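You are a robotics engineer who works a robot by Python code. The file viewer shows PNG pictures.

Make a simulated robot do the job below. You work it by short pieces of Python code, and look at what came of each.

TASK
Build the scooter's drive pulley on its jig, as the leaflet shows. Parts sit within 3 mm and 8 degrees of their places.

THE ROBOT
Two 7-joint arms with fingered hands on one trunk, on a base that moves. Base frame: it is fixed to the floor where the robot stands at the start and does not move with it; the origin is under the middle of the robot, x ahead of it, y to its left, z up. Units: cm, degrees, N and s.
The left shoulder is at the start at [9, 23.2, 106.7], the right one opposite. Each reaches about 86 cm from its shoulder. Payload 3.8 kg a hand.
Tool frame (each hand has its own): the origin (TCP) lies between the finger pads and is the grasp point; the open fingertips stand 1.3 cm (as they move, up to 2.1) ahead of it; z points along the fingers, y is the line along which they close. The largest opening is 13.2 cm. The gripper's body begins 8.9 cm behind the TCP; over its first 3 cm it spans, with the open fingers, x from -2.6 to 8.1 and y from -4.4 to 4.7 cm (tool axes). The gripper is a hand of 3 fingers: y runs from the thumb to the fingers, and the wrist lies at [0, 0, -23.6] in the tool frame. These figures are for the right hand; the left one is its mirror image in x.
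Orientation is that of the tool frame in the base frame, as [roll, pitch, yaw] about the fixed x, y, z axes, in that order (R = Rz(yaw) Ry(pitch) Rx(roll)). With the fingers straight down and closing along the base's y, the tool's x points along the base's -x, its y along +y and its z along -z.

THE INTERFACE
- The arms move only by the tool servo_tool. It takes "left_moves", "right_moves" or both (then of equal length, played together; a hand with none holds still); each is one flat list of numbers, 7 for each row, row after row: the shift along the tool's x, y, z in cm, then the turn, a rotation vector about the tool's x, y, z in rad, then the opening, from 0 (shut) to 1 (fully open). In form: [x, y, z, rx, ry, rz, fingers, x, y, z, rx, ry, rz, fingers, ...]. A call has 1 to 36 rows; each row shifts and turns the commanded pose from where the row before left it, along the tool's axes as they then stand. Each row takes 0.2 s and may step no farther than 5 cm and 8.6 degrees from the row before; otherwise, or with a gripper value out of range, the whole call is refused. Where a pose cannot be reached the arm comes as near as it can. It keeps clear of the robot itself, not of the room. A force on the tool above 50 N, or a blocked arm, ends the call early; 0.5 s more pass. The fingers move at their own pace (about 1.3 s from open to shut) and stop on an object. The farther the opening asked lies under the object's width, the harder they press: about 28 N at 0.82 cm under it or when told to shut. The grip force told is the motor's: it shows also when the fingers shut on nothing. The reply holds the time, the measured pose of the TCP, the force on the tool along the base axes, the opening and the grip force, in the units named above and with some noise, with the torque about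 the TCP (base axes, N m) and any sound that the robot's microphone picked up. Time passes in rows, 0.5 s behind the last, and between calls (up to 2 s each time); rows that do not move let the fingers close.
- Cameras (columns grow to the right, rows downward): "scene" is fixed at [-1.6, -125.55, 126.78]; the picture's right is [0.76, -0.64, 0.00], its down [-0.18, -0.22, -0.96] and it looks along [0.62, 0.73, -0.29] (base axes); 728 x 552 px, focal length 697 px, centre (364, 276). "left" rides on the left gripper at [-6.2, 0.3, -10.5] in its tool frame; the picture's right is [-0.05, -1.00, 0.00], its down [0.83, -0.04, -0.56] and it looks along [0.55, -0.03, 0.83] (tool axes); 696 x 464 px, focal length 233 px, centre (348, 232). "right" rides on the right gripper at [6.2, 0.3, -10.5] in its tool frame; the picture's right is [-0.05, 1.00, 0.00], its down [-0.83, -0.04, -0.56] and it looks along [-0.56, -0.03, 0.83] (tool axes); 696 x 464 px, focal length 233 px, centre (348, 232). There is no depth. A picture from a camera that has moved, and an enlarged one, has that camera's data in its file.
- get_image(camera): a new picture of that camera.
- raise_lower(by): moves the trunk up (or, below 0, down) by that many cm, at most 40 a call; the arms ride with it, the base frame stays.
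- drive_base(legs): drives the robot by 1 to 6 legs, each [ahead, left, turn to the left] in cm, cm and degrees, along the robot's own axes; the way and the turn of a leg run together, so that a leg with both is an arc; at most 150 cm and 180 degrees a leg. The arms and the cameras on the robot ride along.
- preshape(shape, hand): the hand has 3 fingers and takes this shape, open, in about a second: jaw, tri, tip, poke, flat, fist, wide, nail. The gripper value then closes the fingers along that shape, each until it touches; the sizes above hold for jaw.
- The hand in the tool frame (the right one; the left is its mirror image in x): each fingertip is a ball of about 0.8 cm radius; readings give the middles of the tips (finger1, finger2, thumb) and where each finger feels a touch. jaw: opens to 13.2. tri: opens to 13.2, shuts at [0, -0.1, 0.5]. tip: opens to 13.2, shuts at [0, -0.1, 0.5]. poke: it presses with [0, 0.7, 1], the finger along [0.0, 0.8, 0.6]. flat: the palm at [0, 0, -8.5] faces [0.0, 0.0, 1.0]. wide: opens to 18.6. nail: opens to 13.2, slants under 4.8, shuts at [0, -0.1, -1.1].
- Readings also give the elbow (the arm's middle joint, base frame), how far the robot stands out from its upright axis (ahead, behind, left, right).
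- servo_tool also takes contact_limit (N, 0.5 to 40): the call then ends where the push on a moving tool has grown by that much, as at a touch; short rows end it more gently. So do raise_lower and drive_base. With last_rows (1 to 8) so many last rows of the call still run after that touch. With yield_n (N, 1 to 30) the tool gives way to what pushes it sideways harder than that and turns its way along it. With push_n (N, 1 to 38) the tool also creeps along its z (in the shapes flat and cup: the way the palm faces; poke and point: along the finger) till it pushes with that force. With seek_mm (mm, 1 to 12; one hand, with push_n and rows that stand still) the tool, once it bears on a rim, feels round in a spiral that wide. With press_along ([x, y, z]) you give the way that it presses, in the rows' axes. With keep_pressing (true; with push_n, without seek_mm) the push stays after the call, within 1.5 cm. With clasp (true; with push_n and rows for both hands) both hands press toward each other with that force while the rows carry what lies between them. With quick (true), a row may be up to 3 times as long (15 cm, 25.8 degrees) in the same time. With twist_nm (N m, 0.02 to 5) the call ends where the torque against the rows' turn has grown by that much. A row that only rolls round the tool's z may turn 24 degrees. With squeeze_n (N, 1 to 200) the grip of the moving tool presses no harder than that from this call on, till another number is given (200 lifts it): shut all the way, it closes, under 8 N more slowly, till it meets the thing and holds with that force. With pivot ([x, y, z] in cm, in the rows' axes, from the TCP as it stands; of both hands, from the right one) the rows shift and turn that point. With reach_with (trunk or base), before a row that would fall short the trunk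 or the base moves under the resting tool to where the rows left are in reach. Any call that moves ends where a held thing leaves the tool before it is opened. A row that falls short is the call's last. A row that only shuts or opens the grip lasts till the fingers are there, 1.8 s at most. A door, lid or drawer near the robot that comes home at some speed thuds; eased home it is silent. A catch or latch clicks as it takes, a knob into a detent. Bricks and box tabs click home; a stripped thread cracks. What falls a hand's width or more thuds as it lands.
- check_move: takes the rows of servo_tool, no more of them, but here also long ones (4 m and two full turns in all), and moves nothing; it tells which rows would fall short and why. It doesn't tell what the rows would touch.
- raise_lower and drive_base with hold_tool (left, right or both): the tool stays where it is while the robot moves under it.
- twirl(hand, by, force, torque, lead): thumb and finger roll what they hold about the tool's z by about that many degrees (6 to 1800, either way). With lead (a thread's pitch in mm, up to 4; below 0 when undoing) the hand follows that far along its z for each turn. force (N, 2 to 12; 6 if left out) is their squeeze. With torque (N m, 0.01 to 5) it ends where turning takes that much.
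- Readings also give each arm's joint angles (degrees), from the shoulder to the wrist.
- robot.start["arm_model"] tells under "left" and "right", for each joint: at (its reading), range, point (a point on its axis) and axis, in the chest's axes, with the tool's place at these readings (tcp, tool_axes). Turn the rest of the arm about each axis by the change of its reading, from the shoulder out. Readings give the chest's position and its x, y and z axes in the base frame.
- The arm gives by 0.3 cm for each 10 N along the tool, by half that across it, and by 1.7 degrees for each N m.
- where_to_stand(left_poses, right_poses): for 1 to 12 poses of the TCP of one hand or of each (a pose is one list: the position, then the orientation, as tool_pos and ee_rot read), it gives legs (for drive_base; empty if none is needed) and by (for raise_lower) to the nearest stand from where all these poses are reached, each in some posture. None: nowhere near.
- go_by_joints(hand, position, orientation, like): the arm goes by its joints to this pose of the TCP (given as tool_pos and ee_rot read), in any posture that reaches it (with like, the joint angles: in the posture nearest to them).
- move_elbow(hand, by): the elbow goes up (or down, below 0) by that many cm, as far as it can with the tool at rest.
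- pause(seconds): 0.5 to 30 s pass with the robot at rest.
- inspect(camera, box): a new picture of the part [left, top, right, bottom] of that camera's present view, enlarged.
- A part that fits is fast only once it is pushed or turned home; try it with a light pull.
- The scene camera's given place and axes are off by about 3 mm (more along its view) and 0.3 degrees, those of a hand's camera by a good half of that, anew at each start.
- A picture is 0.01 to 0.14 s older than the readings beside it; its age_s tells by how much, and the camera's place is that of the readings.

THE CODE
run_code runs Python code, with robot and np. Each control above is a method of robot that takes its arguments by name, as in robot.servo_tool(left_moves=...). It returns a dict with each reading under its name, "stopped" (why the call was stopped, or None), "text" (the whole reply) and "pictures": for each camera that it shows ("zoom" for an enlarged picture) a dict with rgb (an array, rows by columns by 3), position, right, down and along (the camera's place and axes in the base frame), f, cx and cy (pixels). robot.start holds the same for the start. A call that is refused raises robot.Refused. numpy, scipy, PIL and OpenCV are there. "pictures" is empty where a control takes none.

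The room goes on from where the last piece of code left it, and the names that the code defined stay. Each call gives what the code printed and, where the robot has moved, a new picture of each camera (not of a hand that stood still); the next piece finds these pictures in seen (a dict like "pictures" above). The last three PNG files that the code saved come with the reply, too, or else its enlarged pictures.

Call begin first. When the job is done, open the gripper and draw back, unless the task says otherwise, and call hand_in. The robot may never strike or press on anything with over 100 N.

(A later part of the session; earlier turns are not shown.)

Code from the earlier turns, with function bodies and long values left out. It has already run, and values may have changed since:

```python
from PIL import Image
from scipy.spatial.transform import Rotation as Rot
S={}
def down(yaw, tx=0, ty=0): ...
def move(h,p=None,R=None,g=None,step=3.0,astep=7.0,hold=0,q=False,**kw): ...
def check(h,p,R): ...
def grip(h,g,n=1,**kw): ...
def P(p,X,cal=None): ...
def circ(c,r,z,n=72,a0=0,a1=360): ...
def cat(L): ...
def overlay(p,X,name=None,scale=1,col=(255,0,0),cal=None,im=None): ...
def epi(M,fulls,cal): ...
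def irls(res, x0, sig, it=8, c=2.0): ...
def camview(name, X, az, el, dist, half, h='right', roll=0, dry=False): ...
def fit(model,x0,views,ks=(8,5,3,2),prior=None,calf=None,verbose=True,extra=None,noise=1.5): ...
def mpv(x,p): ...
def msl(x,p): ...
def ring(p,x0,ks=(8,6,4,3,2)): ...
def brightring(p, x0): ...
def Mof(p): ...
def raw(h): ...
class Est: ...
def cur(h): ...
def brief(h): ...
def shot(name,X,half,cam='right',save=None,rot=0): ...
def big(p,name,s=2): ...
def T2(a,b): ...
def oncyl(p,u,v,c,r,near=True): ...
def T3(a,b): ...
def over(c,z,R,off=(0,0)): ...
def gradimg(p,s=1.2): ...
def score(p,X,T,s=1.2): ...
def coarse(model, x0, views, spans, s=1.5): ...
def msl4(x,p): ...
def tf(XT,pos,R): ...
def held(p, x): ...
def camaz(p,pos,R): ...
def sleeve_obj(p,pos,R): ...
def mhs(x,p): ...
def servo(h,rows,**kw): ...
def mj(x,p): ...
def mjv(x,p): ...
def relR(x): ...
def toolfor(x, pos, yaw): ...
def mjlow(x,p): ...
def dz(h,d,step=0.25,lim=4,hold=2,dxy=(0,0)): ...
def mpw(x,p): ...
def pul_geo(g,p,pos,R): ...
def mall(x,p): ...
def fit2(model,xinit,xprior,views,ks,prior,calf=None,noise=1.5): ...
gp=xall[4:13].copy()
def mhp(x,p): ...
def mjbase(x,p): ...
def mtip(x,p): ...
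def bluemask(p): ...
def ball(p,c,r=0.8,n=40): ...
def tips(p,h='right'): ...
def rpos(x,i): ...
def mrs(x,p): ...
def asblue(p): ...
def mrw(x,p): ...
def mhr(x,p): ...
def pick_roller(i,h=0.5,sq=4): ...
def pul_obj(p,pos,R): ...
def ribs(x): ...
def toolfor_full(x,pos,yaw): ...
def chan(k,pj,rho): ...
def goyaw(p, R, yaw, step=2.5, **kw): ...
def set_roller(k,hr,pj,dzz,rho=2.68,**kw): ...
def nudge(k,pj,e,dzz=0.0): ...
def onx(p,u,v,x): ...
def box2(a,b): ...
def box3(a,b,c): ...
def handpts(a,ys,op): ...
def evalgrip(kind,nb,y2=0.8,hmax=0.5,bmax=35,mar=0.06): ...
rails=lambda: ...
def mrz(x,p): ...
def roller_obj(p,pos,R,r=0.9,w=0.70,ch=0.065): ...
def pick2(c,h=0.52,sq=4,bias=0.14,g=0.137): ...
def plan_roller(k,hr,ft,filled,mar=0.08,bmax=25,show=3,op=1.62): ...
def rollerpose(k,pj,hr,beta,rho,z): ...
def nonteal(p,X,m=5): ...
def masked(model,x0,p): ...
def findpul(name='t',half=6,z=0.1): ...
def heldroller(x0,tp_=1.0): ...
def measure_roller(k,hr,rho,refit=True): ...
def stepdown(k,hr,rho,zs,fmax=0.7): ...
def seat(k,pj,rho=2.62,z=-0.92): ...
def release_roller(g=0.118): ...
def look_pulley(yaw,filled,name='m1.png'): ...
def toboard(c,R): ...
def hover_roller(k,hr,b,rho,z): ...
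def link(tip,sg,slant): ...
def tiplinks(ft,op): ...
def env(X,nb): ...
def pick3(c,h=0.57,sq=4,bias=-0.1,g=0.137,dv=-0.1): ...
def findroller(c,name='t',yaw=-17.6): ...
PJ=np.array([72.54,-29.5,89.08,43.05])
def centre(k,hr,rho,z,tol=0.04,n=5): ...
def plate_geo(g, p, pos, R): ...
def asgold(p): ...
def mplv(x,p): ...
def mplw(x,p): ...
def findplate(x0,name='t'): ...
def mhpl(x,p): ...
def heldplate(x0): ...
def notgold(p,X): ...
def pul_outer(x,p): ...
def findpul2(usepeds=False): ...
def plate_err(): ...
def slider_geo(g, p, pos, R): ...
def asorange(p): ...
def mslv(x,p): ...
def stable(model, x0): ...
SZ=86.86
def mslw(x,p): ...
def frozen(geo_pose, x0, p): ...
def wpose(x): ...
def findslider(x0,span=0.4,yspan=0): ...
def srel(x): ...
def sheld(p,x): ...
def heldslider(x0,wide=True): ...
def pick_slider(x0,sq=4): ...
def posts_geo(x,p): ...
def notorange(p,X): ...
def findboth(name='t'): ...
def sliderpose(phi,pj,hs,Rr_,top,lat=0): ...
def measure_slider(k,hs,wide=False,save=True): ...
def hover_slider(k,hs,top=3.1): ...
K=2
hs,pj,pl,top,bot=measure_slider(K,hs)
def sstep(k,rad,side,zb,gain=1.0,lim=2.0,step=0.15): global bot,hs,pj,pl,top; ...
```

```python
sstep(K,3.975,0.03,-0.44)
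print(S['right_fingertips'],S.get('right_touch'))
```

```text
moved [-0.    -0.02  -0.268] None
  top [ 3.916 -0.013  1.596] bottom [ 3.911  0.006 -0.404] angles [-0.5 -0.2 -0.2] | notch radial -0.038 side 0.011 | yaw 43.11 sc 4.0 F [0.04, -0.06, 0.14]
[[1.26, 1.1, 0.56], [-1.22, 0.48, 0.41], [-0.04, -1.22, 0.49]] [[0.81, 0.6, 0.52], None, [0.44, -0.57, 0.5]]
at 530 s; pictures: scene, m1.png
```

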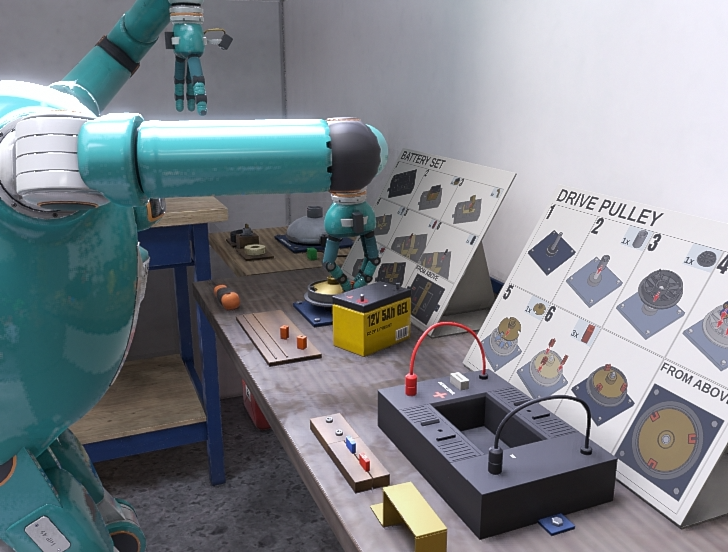

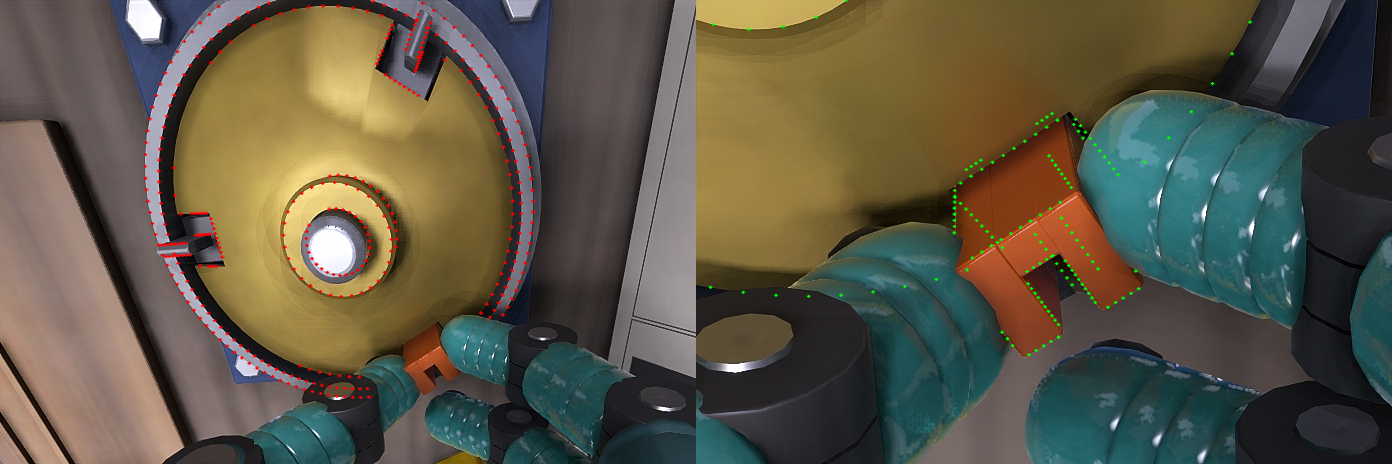

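```python
r=grip('right',0.112,5);print(brief('right'),r['right_fingertips'],r.get('right_touch'),r.get('sound'))
print(r['text'][-600:])
Rc=Rot.from_euler('z',pj[3]+120*K,degrees=True)
p=shot('t',pj[:3]+Rc.apply([4,0,0.5]),2.0)
```

```text
right: p=[73.13, -33.94, 90.47] r=[177.3, -2.2, 72.3] F=[0.1, 0.08, -0.06] M=[0.01, 0.03, 0.0] w=1.43 gf=0.1 stop=None [[1.23, 1.44, 0.47], [-1.25, 1.56, 0.42], [0.03, -1.7, 0.32]] None None
 -0.06]
right_moment: [0.01, 0.03, 0.0]
right_width: 1.43
right_finger_force: 0.1
right_shape: tip
right_fingertips: [[1.23, 1.44, 0.47], [-1.25, 1.56, 0.42], [0.03, -1.7, 0.32]]
right_joint angles: [98.5, 41.2, -76.6, 91.9, -91.9, 82.4, -106.0]
right_elbow: [52.84, -57.14, 116.77]
right joints allow a turn about the tool's z of: [280.0, -60.0]
trunk travel left (down, up): [-45.0, 3.2]
robot x, y, heading: [25.83, -16.54, -15.3]
stands out: [55.5, 28.0, 56.6, 38.4]
chest position: [26.81, -16.95, 115.55]
chest axes: [[0.9307, -0.2566, -0.2606], [0.2658, 0.964, 0.0], [0.2512, -0.0693, 0.9655]]
at 531 s; pictures: scene, right, 1002_zoom.png
```

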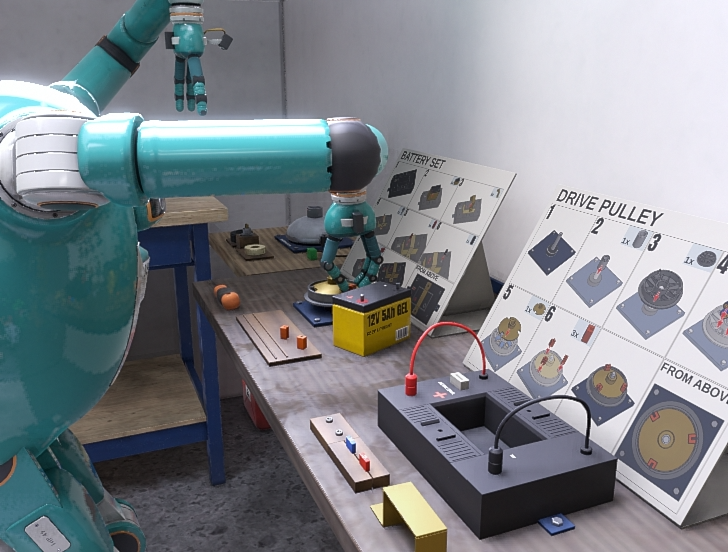

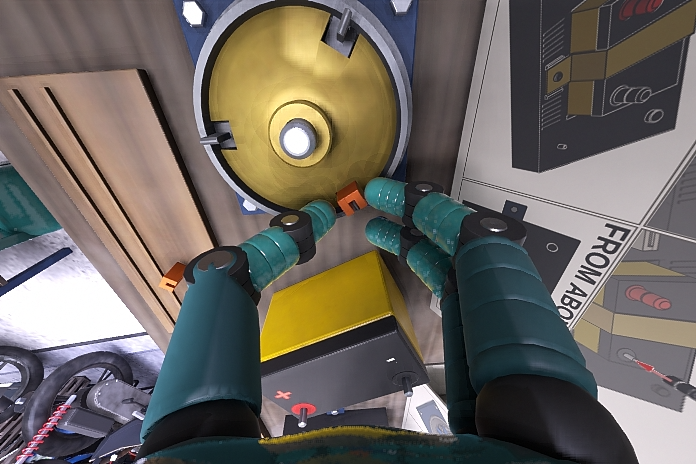

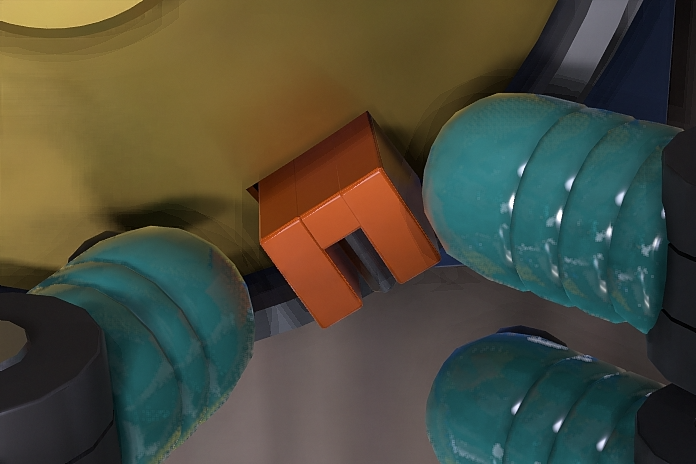

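```python
p,R=cur('right');move('right',p+[0,0,2.0],R,step=0.5,hold=4,contact_limit=2.5)
pj,pl,p,X=findboth();print(pj,pl)
q=shot('t',pj[:3]+Rc.apply([4,0,0.5]),2.0)
```

```text
right: p=[73.14, -33.93, 92.48] r=[177.3, -2.2, 72.3] F=[-0.08, 0.06, -0.12] M=[0.02, 0.0, 0.01] w=1.43 gf=0.0 stop=None
[ 72.491 -29.504  89.104  43.105] [ 72.521 -29.458  90.886 282.641]
at 533 s; pictures: scene, right, 1006_zoom.png, 1008_zoom.png
```

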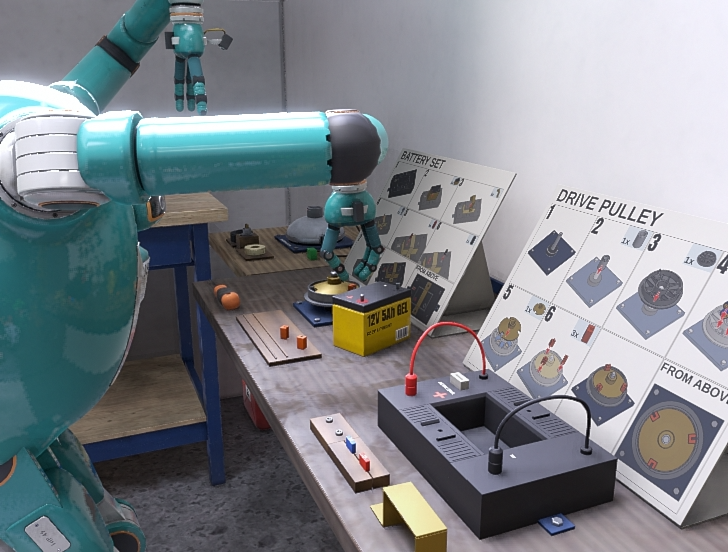

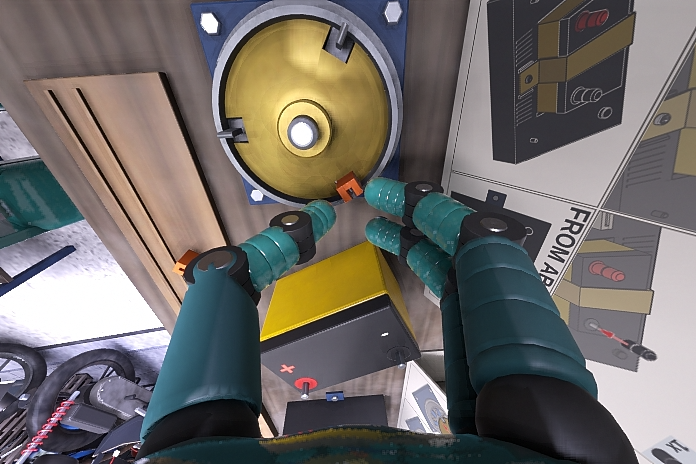

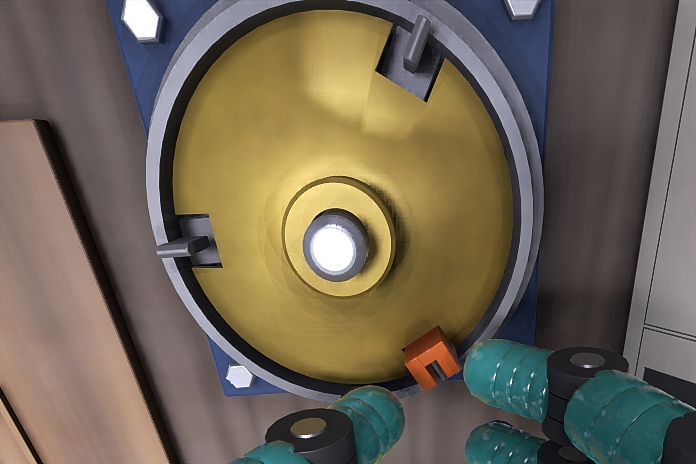

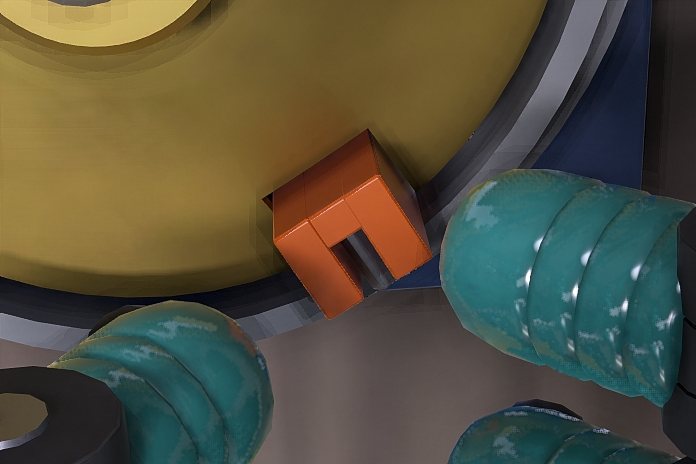

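```python
def seated(k,z0=0.97,save='m1.png'):
    pj,pl,p,X=findboth();phi=pj[3]+120*k;Rc=Rot.from_euler('z',phi,degrees=True)
    x0=np.r_[pj[:3]+Rc.apply([3.97,0,z0]),phi+180]
    pp=shot('t',x0[:3]+[0,0,-.5],1.6);q=asorange(pp)
    def model(x,qq):
        a=mslw(x,qq);return a
    def mk(x0):
        Xs=model(x0,pp)[0];keep=(Xs[:,2]>x0[2]-0.45)&nonteal(pp,Xs)
        n=len(Xs)
        def m(x,qq):
            a=frozen(wpose,x0,pp)(x,qq);Xs0=frozen(wpose,x0,pp)(x0,qq)[0];kp=Xs0[:,2]>x0[2]-0.45
            return tuple(b[kp] for b in a)
        return m
    m=mk(x0);x,sc=coarse(m,x0,[q],{0:(.2,.04),1:(.2,.04),2:(.6,.06)},s=2)
    m=mk(x);x=fit(m,x,[q],ks=(4,3,2),prior=[.2,.2,.3,3],verbose=False)
    loc=Rc.inv().apply(x[:3]-pj[:3]);print('slider',k,'top',np.round(loc,3),'yaw err',round((x[3]-phi-180+180)%360-180,1),'score',round(score(q,*m(x,q),1.5),1),'plate z',round(pl[2]-pj[2],3),'off',np.round(pl[:2]-pj[:2],3),'dyaw',round((pl[3]-pj[3]+60)%120-60,2))
    if save: Image.fromarray(np.hstack([overlay(p,X),overlay(pp,m(x,q)[0],col=(0,255,0))])).save(save)
    return loc
seated(2)
```

```text
slider 2 top [3.937 0.047 1.161] yaw err -0.9 score 4.8 plate z 1.784 off [0.031 0.046] dyaw -0.46
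at 533 s; pictures: m1.png
```

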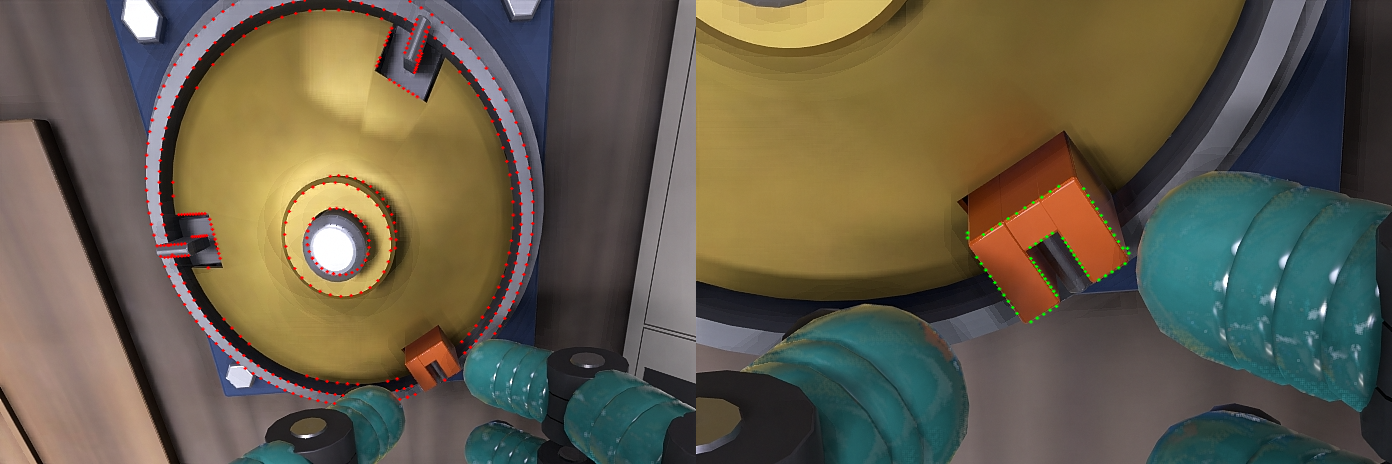

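```python
p,R=cur('right');move('right',[p[0],p[1],97],R,step=1.5,hold=3)
q=shot('sc',PJ[:3]+[0,0,0.3],6,cam='scene')
Rc=Rot.from_euler('z',PJ[3]+240,degrees=True)
```

```text
right: p=[73.17, -33.9, 97.0] r=[177.3, -2.2, 72.3] F=[0.01, 0.08, 0.27] M=[0.0, 0.0, 0.01] w=1.43 gf=0.1 stop=None
at 535 s; pictures: scene, right, 1016_zoom.png
```

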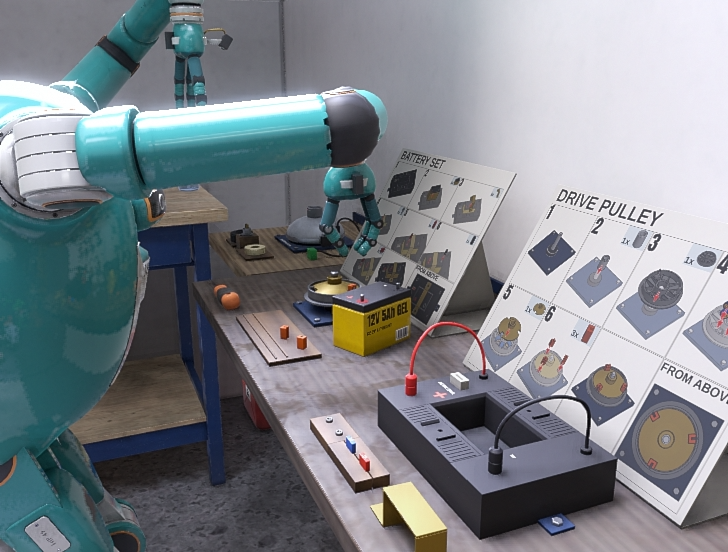

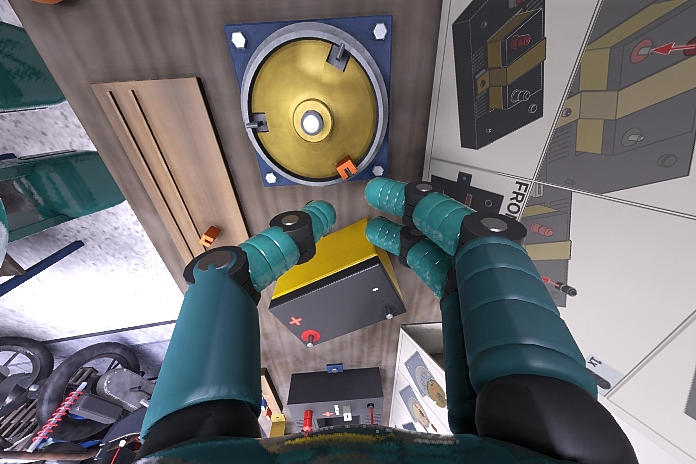

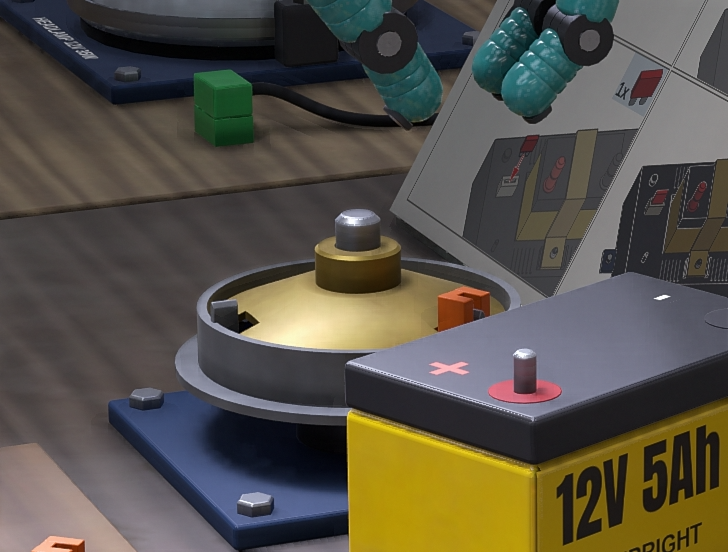

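```python
def scene_check(ks,name='sc'):
    q=shot(name,PJ[:3]+[0,0,0.3],6,cam='scene')
    y0=np.r_[PJ[:2],PJ[2]+1.77,PJ[3]]
    def hub(x,qq): return cat([circ(x,gp[3],x[2],120),circ(x,gp[4],x[2],120)])
    def mk(x0):
        X=hub(x0,q)[0];uv=P(q,X);keep=~((uv[:,0]>335)&(uv[:,1]>300))&notorange(q,X);return lambda x,qq:tuple(a[keep] for a in hub(x,qq))
    x,sc=coarse(mk(PJ),PJ,[q],{0:(.9,.05),2:(.9,.05)});m=mk(x);x=fit(m,x,[q],ks=(4,3,2),prior=[.2,.01,.2,.01],verbose=False)
    print('pulley in scene',x,sc);Xs=[m(x,q)[0]];qo=asorange(q)
    for k in ks:
        phi=PJ[3]+120*k;Rc=Rot.from_euler('z',phi,degrees=True);x0=np.r_[x[:3]+Rc.apply([3.97,0,0.97]),phi+180]
        f=frozen(wpose,x0,q);kp=f(x0,q)[0][:,2]>x0[2]-0.3
        mm=lambda y,qq:tuple(b[kp] for b in f(y,qq))
        y,s=coarse(mm,x0,[qo],{0:(.2,.03),2:(.6,.02)},s=2);print(k,np.round(Rc.inv().apply(y[:3]-x[:3]),3),round(s,1));Xs.append(mm(y,q)[0])
    Image.fromarray(overlay(q,np.vstack(Xs),col=(0,255,0))).save('m2.png')
scene_check([2])
```

```text
pulley in scene [ 72.337 -29.501  88.528  43.05 ] 4.216222071491773
2 [3.986 0.068 0.99 ] 4.3
at 535 s; pictures: m2.png
```

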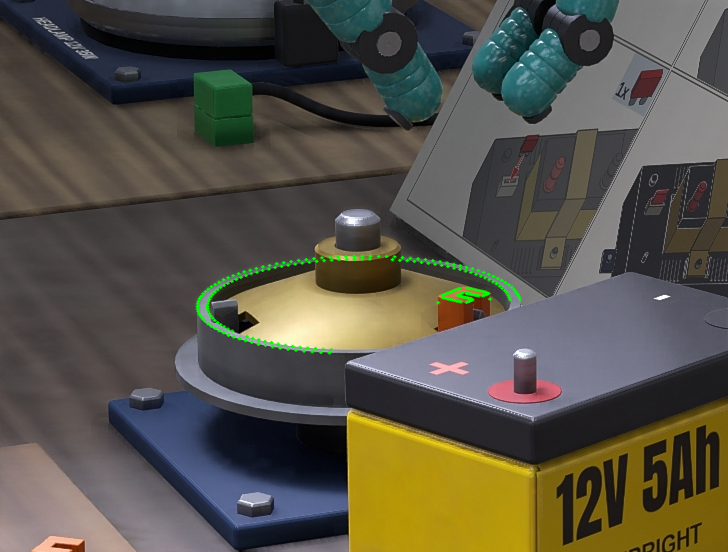

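```python
x2=np.array([57.1,-36.0,SZ,118.]);R=down(x2[3]-28)
t=over(x2,96,R,np.array([0.6,0.0]));print(check('right',t,R))
goyaw(t,R,450,step=2.5,g=0.15,hold=1)
move('right',over(x2,91,R,np.array([0.6,0.0])),R,step=1.5,hold=4,contact_limit=3)
x,sc,p=findslider(x2,0.6,15);print(x,sc)
Image.fromarray(overlay(p,mslw(x,p)[0],col=(0,255,0))).save('m1.png')
```

```text
every row is in reach
right fingertips at the last pose, as now bent (base frame): [[58.6, -35.4, 95.5], [58.6, -37.8, 95.5], [55.4, -36.6, 95.6]]
right: p=[57.12, -36.68, 95.98] r=[180.0, -0.0, 90.0] F=[0.3, -0.1, -0.5] M=[-0.02, -0.02, -0.04] w=1.92 gf=0.0 stop=None
right: p=[57.02, -36.57, 91.0] r=[180.0, -0.0, 90.0] F=[0.22, 0.12, 0.2] M=[0.0, -0.02, 0.01] w=1.92 gf=0.1 stop=None
[ 57.281 -35.845  86.924 120.867] 4.922734982743214
at 539 s; pictures: scene, right, m1.png
```

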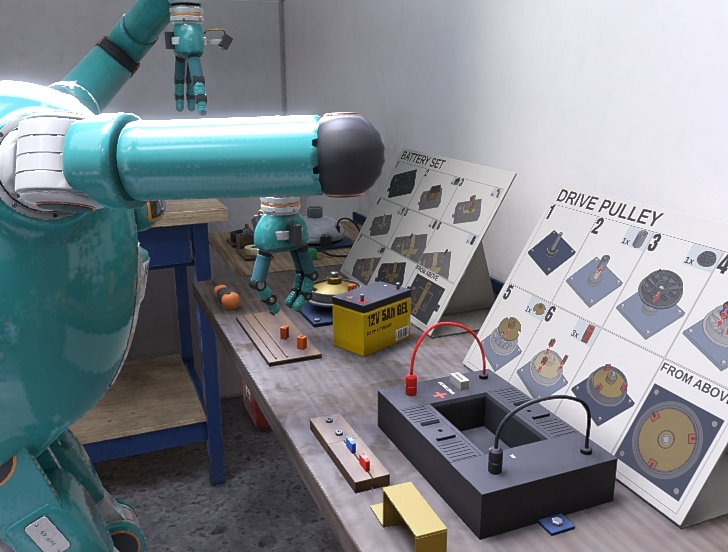

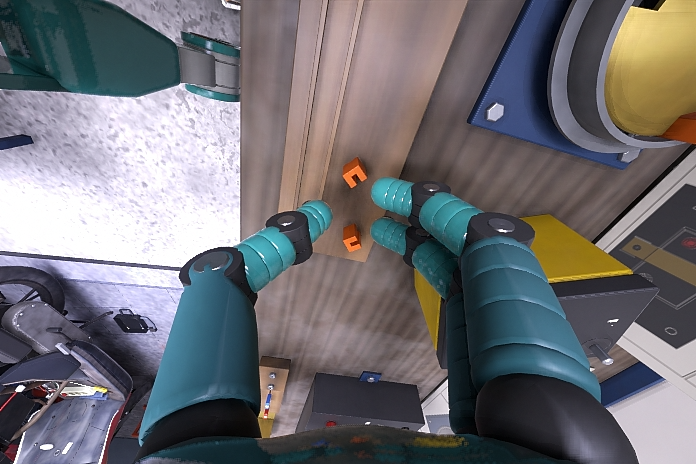

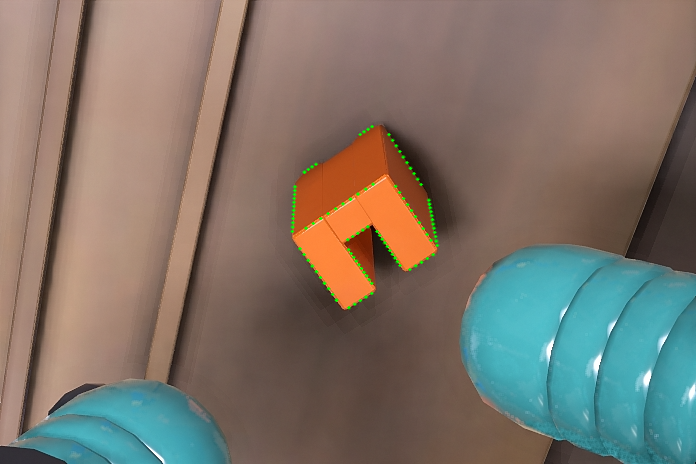

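```python
x3,sc3,p3=findslider(np.array([56.9,-41.1,SZ,198.]),0.6,15);print('third',x3,sc3)
im3=overlay(p3,mslw(x3,p3)[0],col=(0,255,0))
x2=np.r_[x[:2],SZ,x[3]]
h,p,X=pick_slider(x2)
Image.fromarray(np.hstack([im3,overlay(p,X,col=(0,255,0))])).save('m1.png')
```

```text
third [ 56.88  -41.188  86.892 201.688] 4.935947956456977
seen [ 57.26  -35.881  86.935 120.593] 4.9
in tool [ 0.549 -0.152  0.873] 120.9 4.9 None
in tool [ 0.748 -0.036  0.202] 120.9 4.9 None
in tool [0.625 0.077 0.124] 4.9
in tool [0.635 0.074 0.123] 4.9
in tool [0.627 0.076 0.127] 4.9
right: p=[57.29, -36.38, 87.04] r=[180.0, 0.0, 92.6] F=[-0.18, -0.05, 0.38] M=[-0.01, 0.02, 0.01] w=0.16 gf=4.2 stop=None [[1.14, 1.28, 0.58], [-1.17, 0.49, 0.44], [-0.04, -1.0, 0.35]] [[0.8, 0.79, 0.49], None, [0.37, -0.39, 0.45]]
right: p=[57.29, -36.37, 88.24] r=[180.0, 0.0, 92.6] F=[-0.15, -0.01, -0.04] M=[0.0, 0.01, 0.03] w=0.24 gf=4.0 stop=None
[[1.14, 1.28, 0.58], [-1.17, 0.49, 0.44], [-0.04, -1.0, 0.35]] [[0.76, 0.86, 0.55], None, [0.45, -0.45, 0.51]]
held [  0.624   0.244   0.131   5.378   0.029 -30.191] 4.8
at 550 s; pictures: scene, right, m1.png
```

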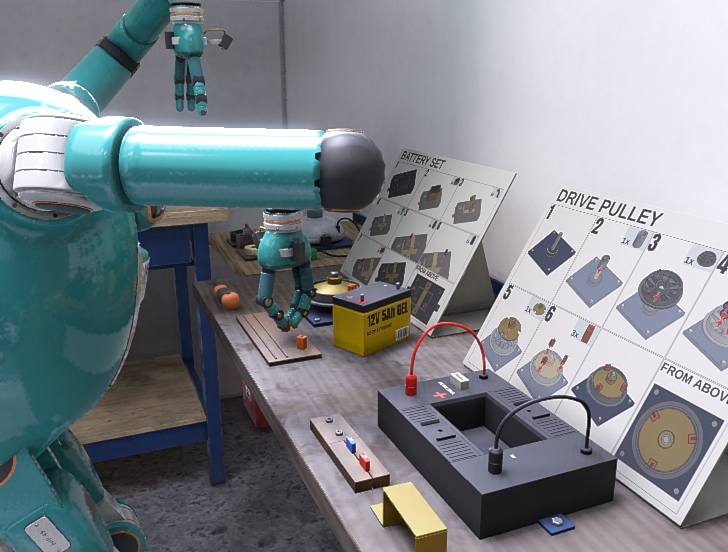

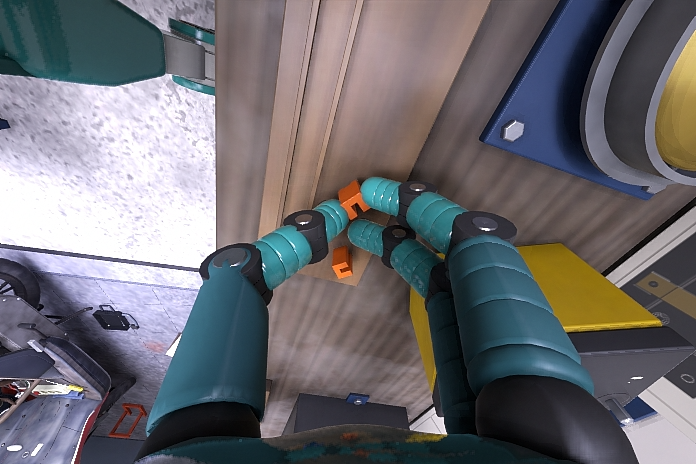

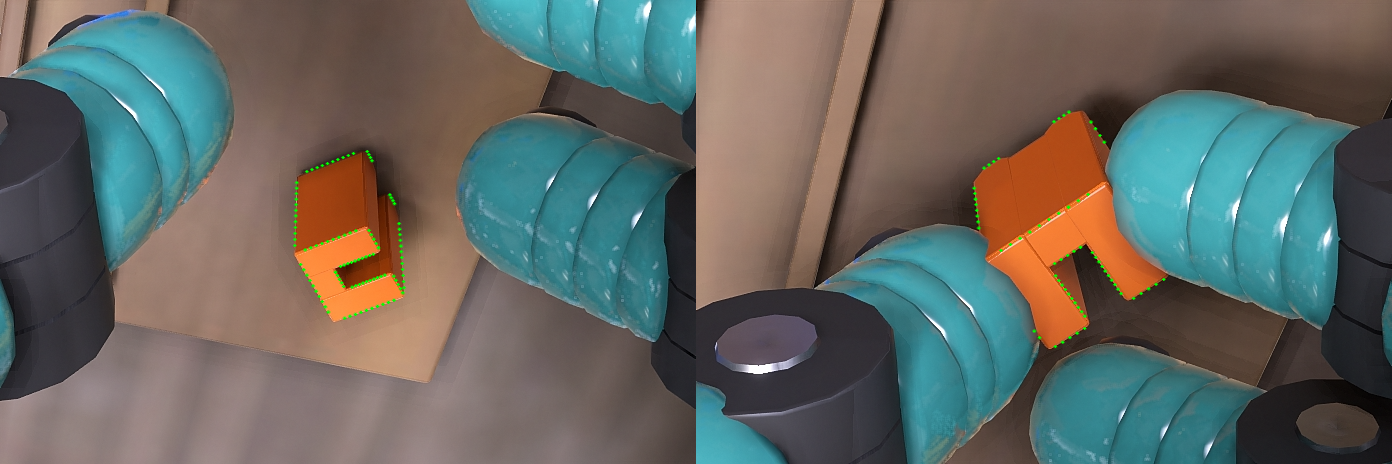

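```python
K=1;hs=h.copy()
hs2=hover_slider(K,hs)
if hs2 is not None:
    hs=hs2;hs,pj,pl,top,bot=measure_slider(K,hs)
```

```text
held [  0.601   0.183   0.15    2.713  -0.017 -30.167] 4.4
right: p=[68.45, -27.73, 92.28] r=[177.6, -1.4, -47.1] F=[0.15, -0.03, -0.4] M=[0.04, 0.0, -0.01] w=0.32 gf=3.8 stop=None
  top [ 3.975 -0.111  3.014] bottom [ 3.966 -0.12   1.014] angles [ 0.3 -0.3 -0.4] | notch radial -0.017 side -0.100 | yaw 43.22 sc 3.9 F [0.15, -0.03, -0.4]
at 559 s; pictures: scene, right, m1.png
```

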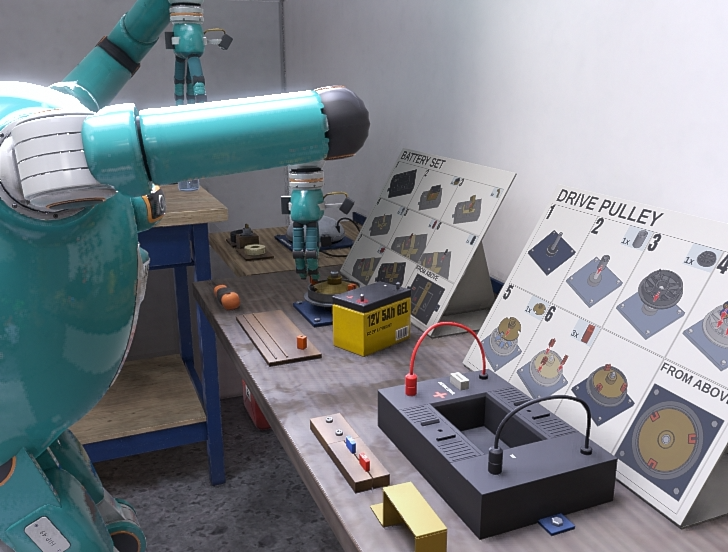

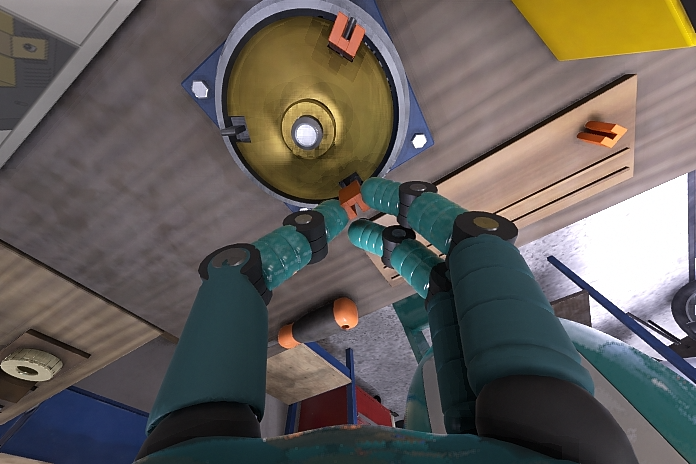

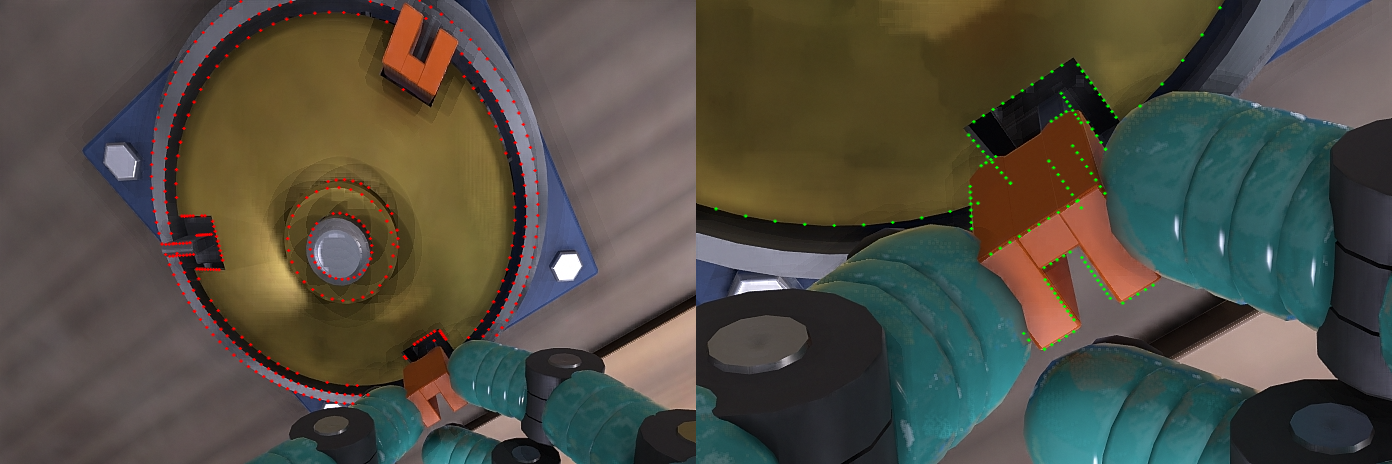

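```python
sstep(K,3.99,-0.02,0.68)
```

```text
moved [ 0.024  0.1   -0.334] None
  top [4.002 0.015 2.775] bottom [3.989 0.006 0.775] angles [ 0.3 -0.4 -0.3] | notch radial -0.012 side -0.097 | yaw 43.18 sc 4.0 F [0.02, -0.4, -0.17]
at 561 s; pictures: scene, m1.png
```

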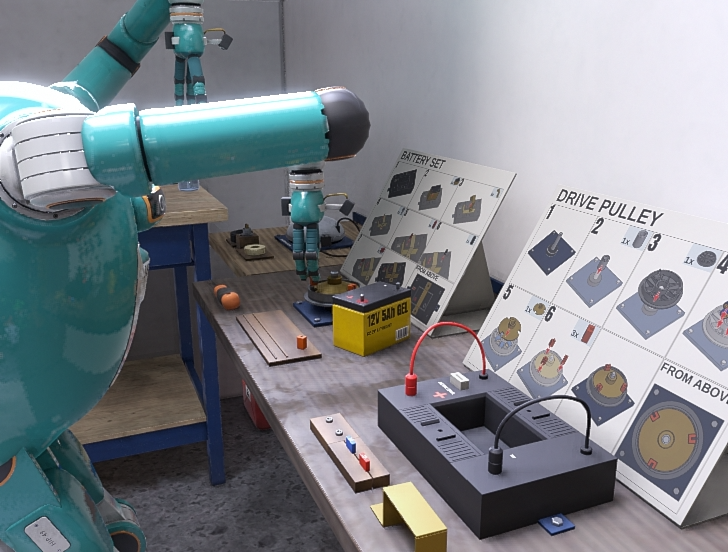

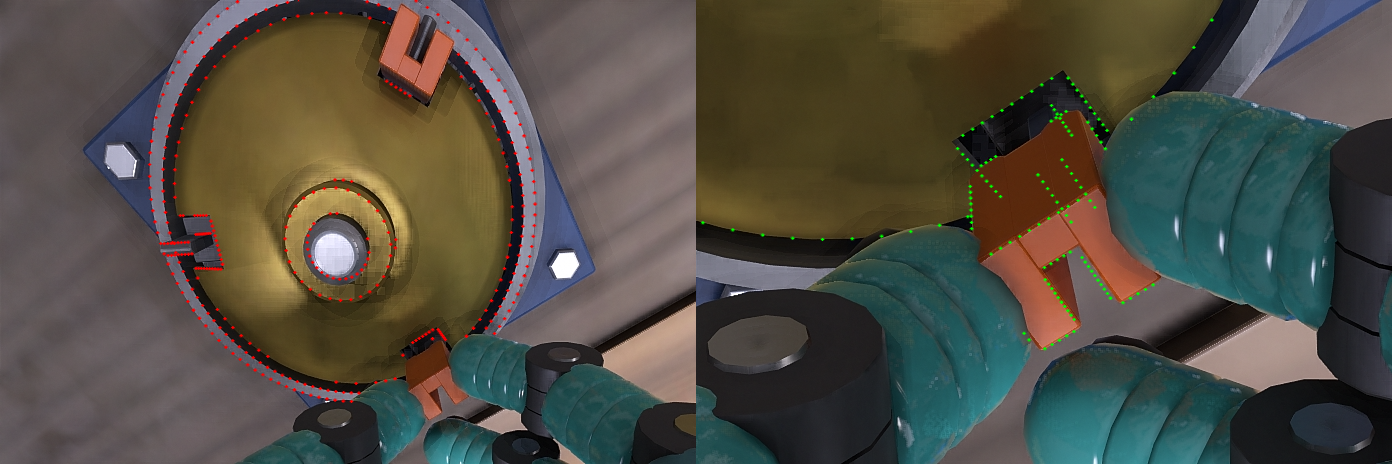

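```python
sstep(K,3.99,-0.02,0.2)
```

```text
moved [ 0.001 -0.026 -0.575] None
  top [4.048 0.015 2.195] bottom [ 4.004 -0.034  0.196] angles [ 1.4 -1.2 -0.3] | notch radial -0.014 side -0.111 | yaw 43.26 sc 4.3 F [0.23, -0.2, -0.34]
at 563 s; pictures: scene, right, m1.png
```

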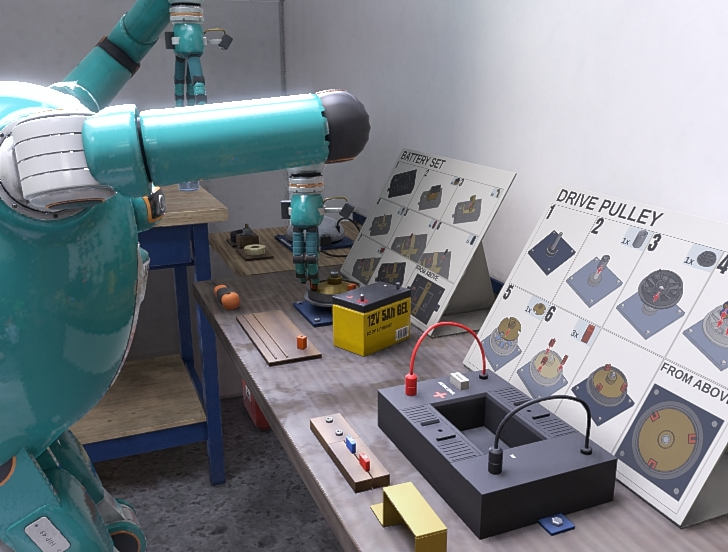

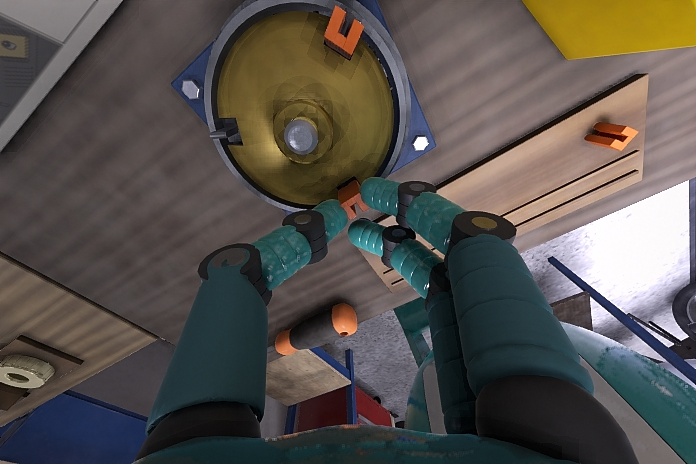

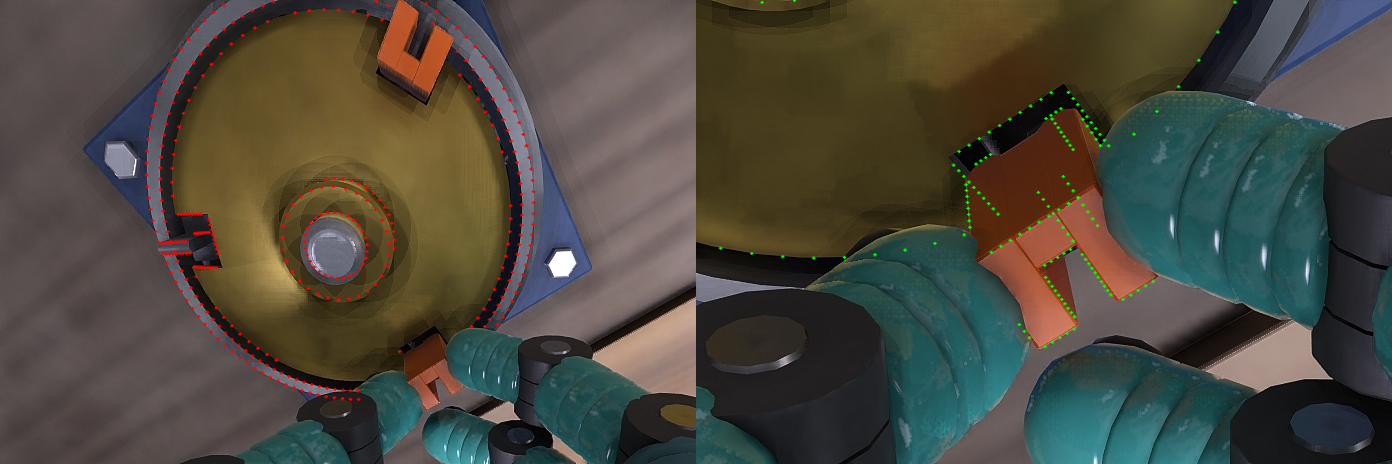

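```python
sstep(K,3.97,-0.06,-0.25)
```

```text
moved [-0.034 -0.026 -0.446] None
  top [3.984 0.013 1.801] bottom [ 3.943 -0.041 -0.198] angles [ 1.6 -1.2  0. ] | notch radial -0.013 side -0.064 | yaw 42.82 sc 4.2 F [-0.01, -0.16, 0.3]
at 564 s; pictures: scene, right, m1.png
```

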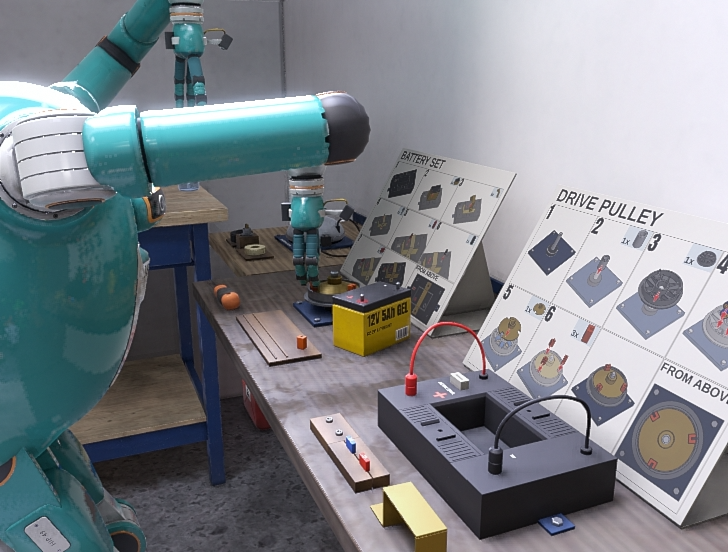

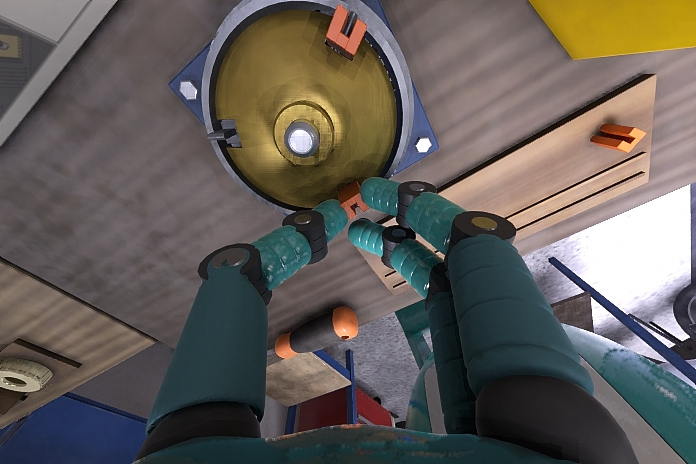

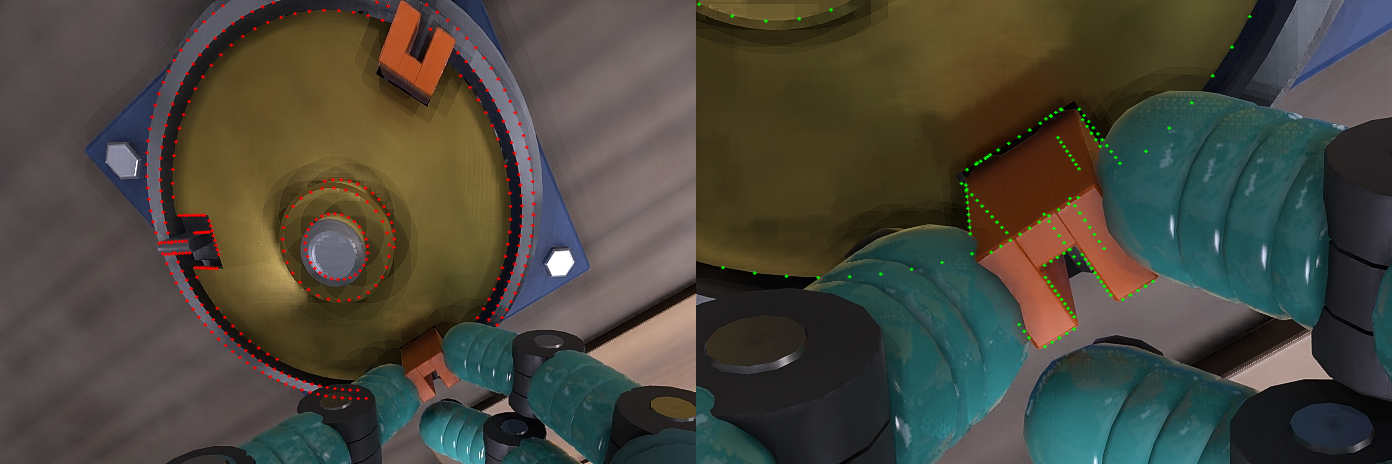

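```python
sstep(K,3.96,-0.05,-0.5)
print(S['right_fingertips'],S.get('right_touch'))
```

```text
moved [ 0.017 -0.009 -0.302] None
  top [ 4.069 -0.01   1.544] bottom [ 4.041 -0.064 -0.455] angles [ 1.6 -0.8 -0.3] | notch radial -0.014 side -0.067 | yaw 42.78 sc 4.2 F [-0.03, -0.45, 0.22]
[[1.3, 1.24, 0.63], [-1.17, 0.49, 0.44], [-0.04, -1.0, 0.35]] [[0.93, 0.72, 0.46], None, [0.42, -0.31, 0.39]]
at 566 s; pictures: scene, m1.png
```

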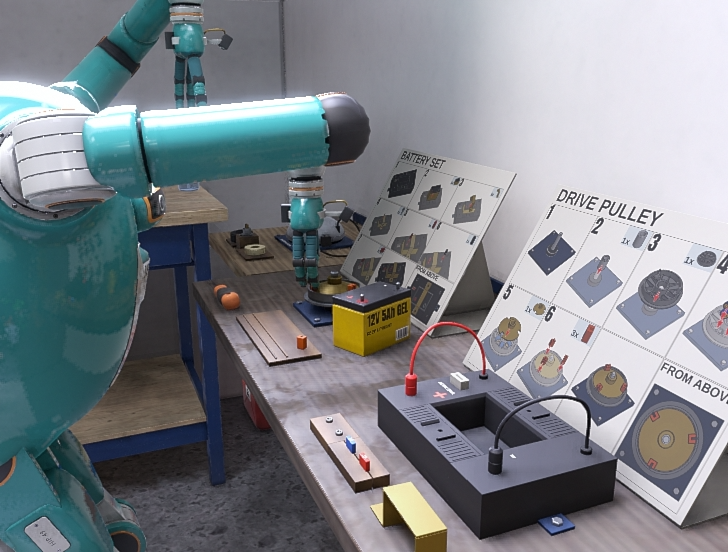

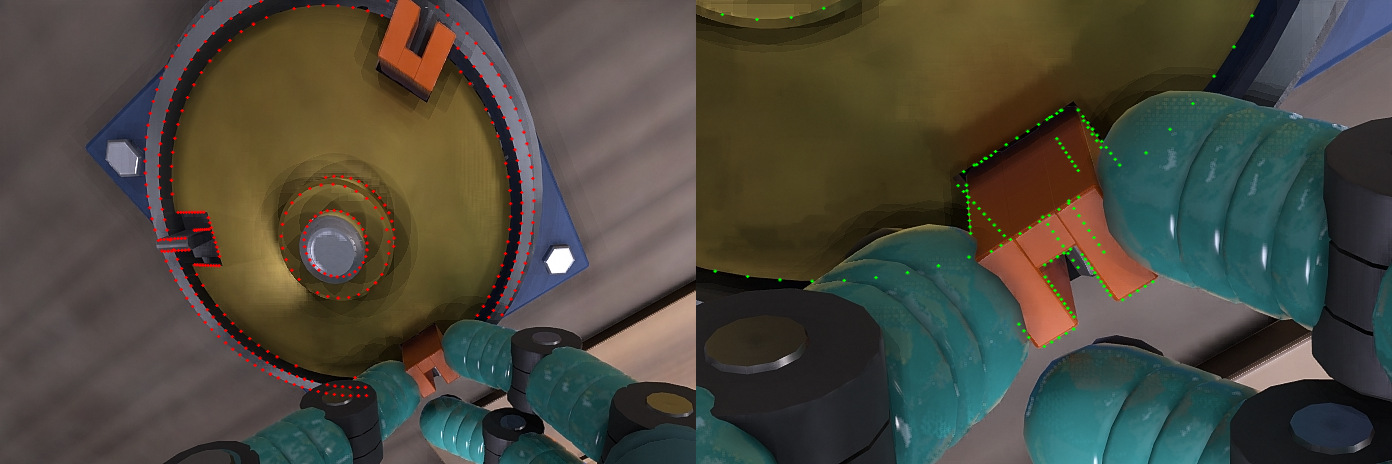

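```python
r=grip('right',0.125,5);print(brief('right'),r['right_fingertips'],r.get('right_touch'))
p,R=cur('right');move('right',p+[0,0,2.2],R,step=0.5,hold=4,contact_limit=2.5)
seated(1)
p,R=cur('right');move('right',[p[0],p[1],97],R,step=1.5,hold=3)
scene_check([1,2])
```

```text
right: p=[68.45, -27.73, 90.66] r=[177.6, -1.4, -47.1] F=[0.07, -0.24, 0.14] M=[0.02, 0.0, 0.0] w=1.65 gf=0.1 stop=None [[1.14, 1.61, 0.53], [-1.18, 1.62, 0.52], [0.01, -1.79, 0.43]] None
right: p=[68.45, -27.74, 92.87] r=[177.6, -1.4, -47.1] F=[-0.05, -0.29, -0.23] M=[0.01, 0.02, -0.02] w=1.65 gf=0.1 stop=None
slider 1 top [ 4.096 -0.012  0.787] yaw err 2.5 score 4.9 plate z 1.776 off [0.033 0.043] dyaw 0.68
right: p=[68.44, -27.77, 97.01] r=[177.6, -1.4, -47.1] F=[0.09, -0.18, 0.16] M=[-0.01, 0.02, -0.03] w=1.65 gf=0.0 stop=None
pulley in scene [ 72.331 -29.501  88.534  43.05 ] 3.7901781306643354
1 [4.075 0.032 1.01 ] 4.5
2 [3.979 0.039 0.99 ] 4.1
at 571 s; pictures: scene, right, m1.png, m2.png
```

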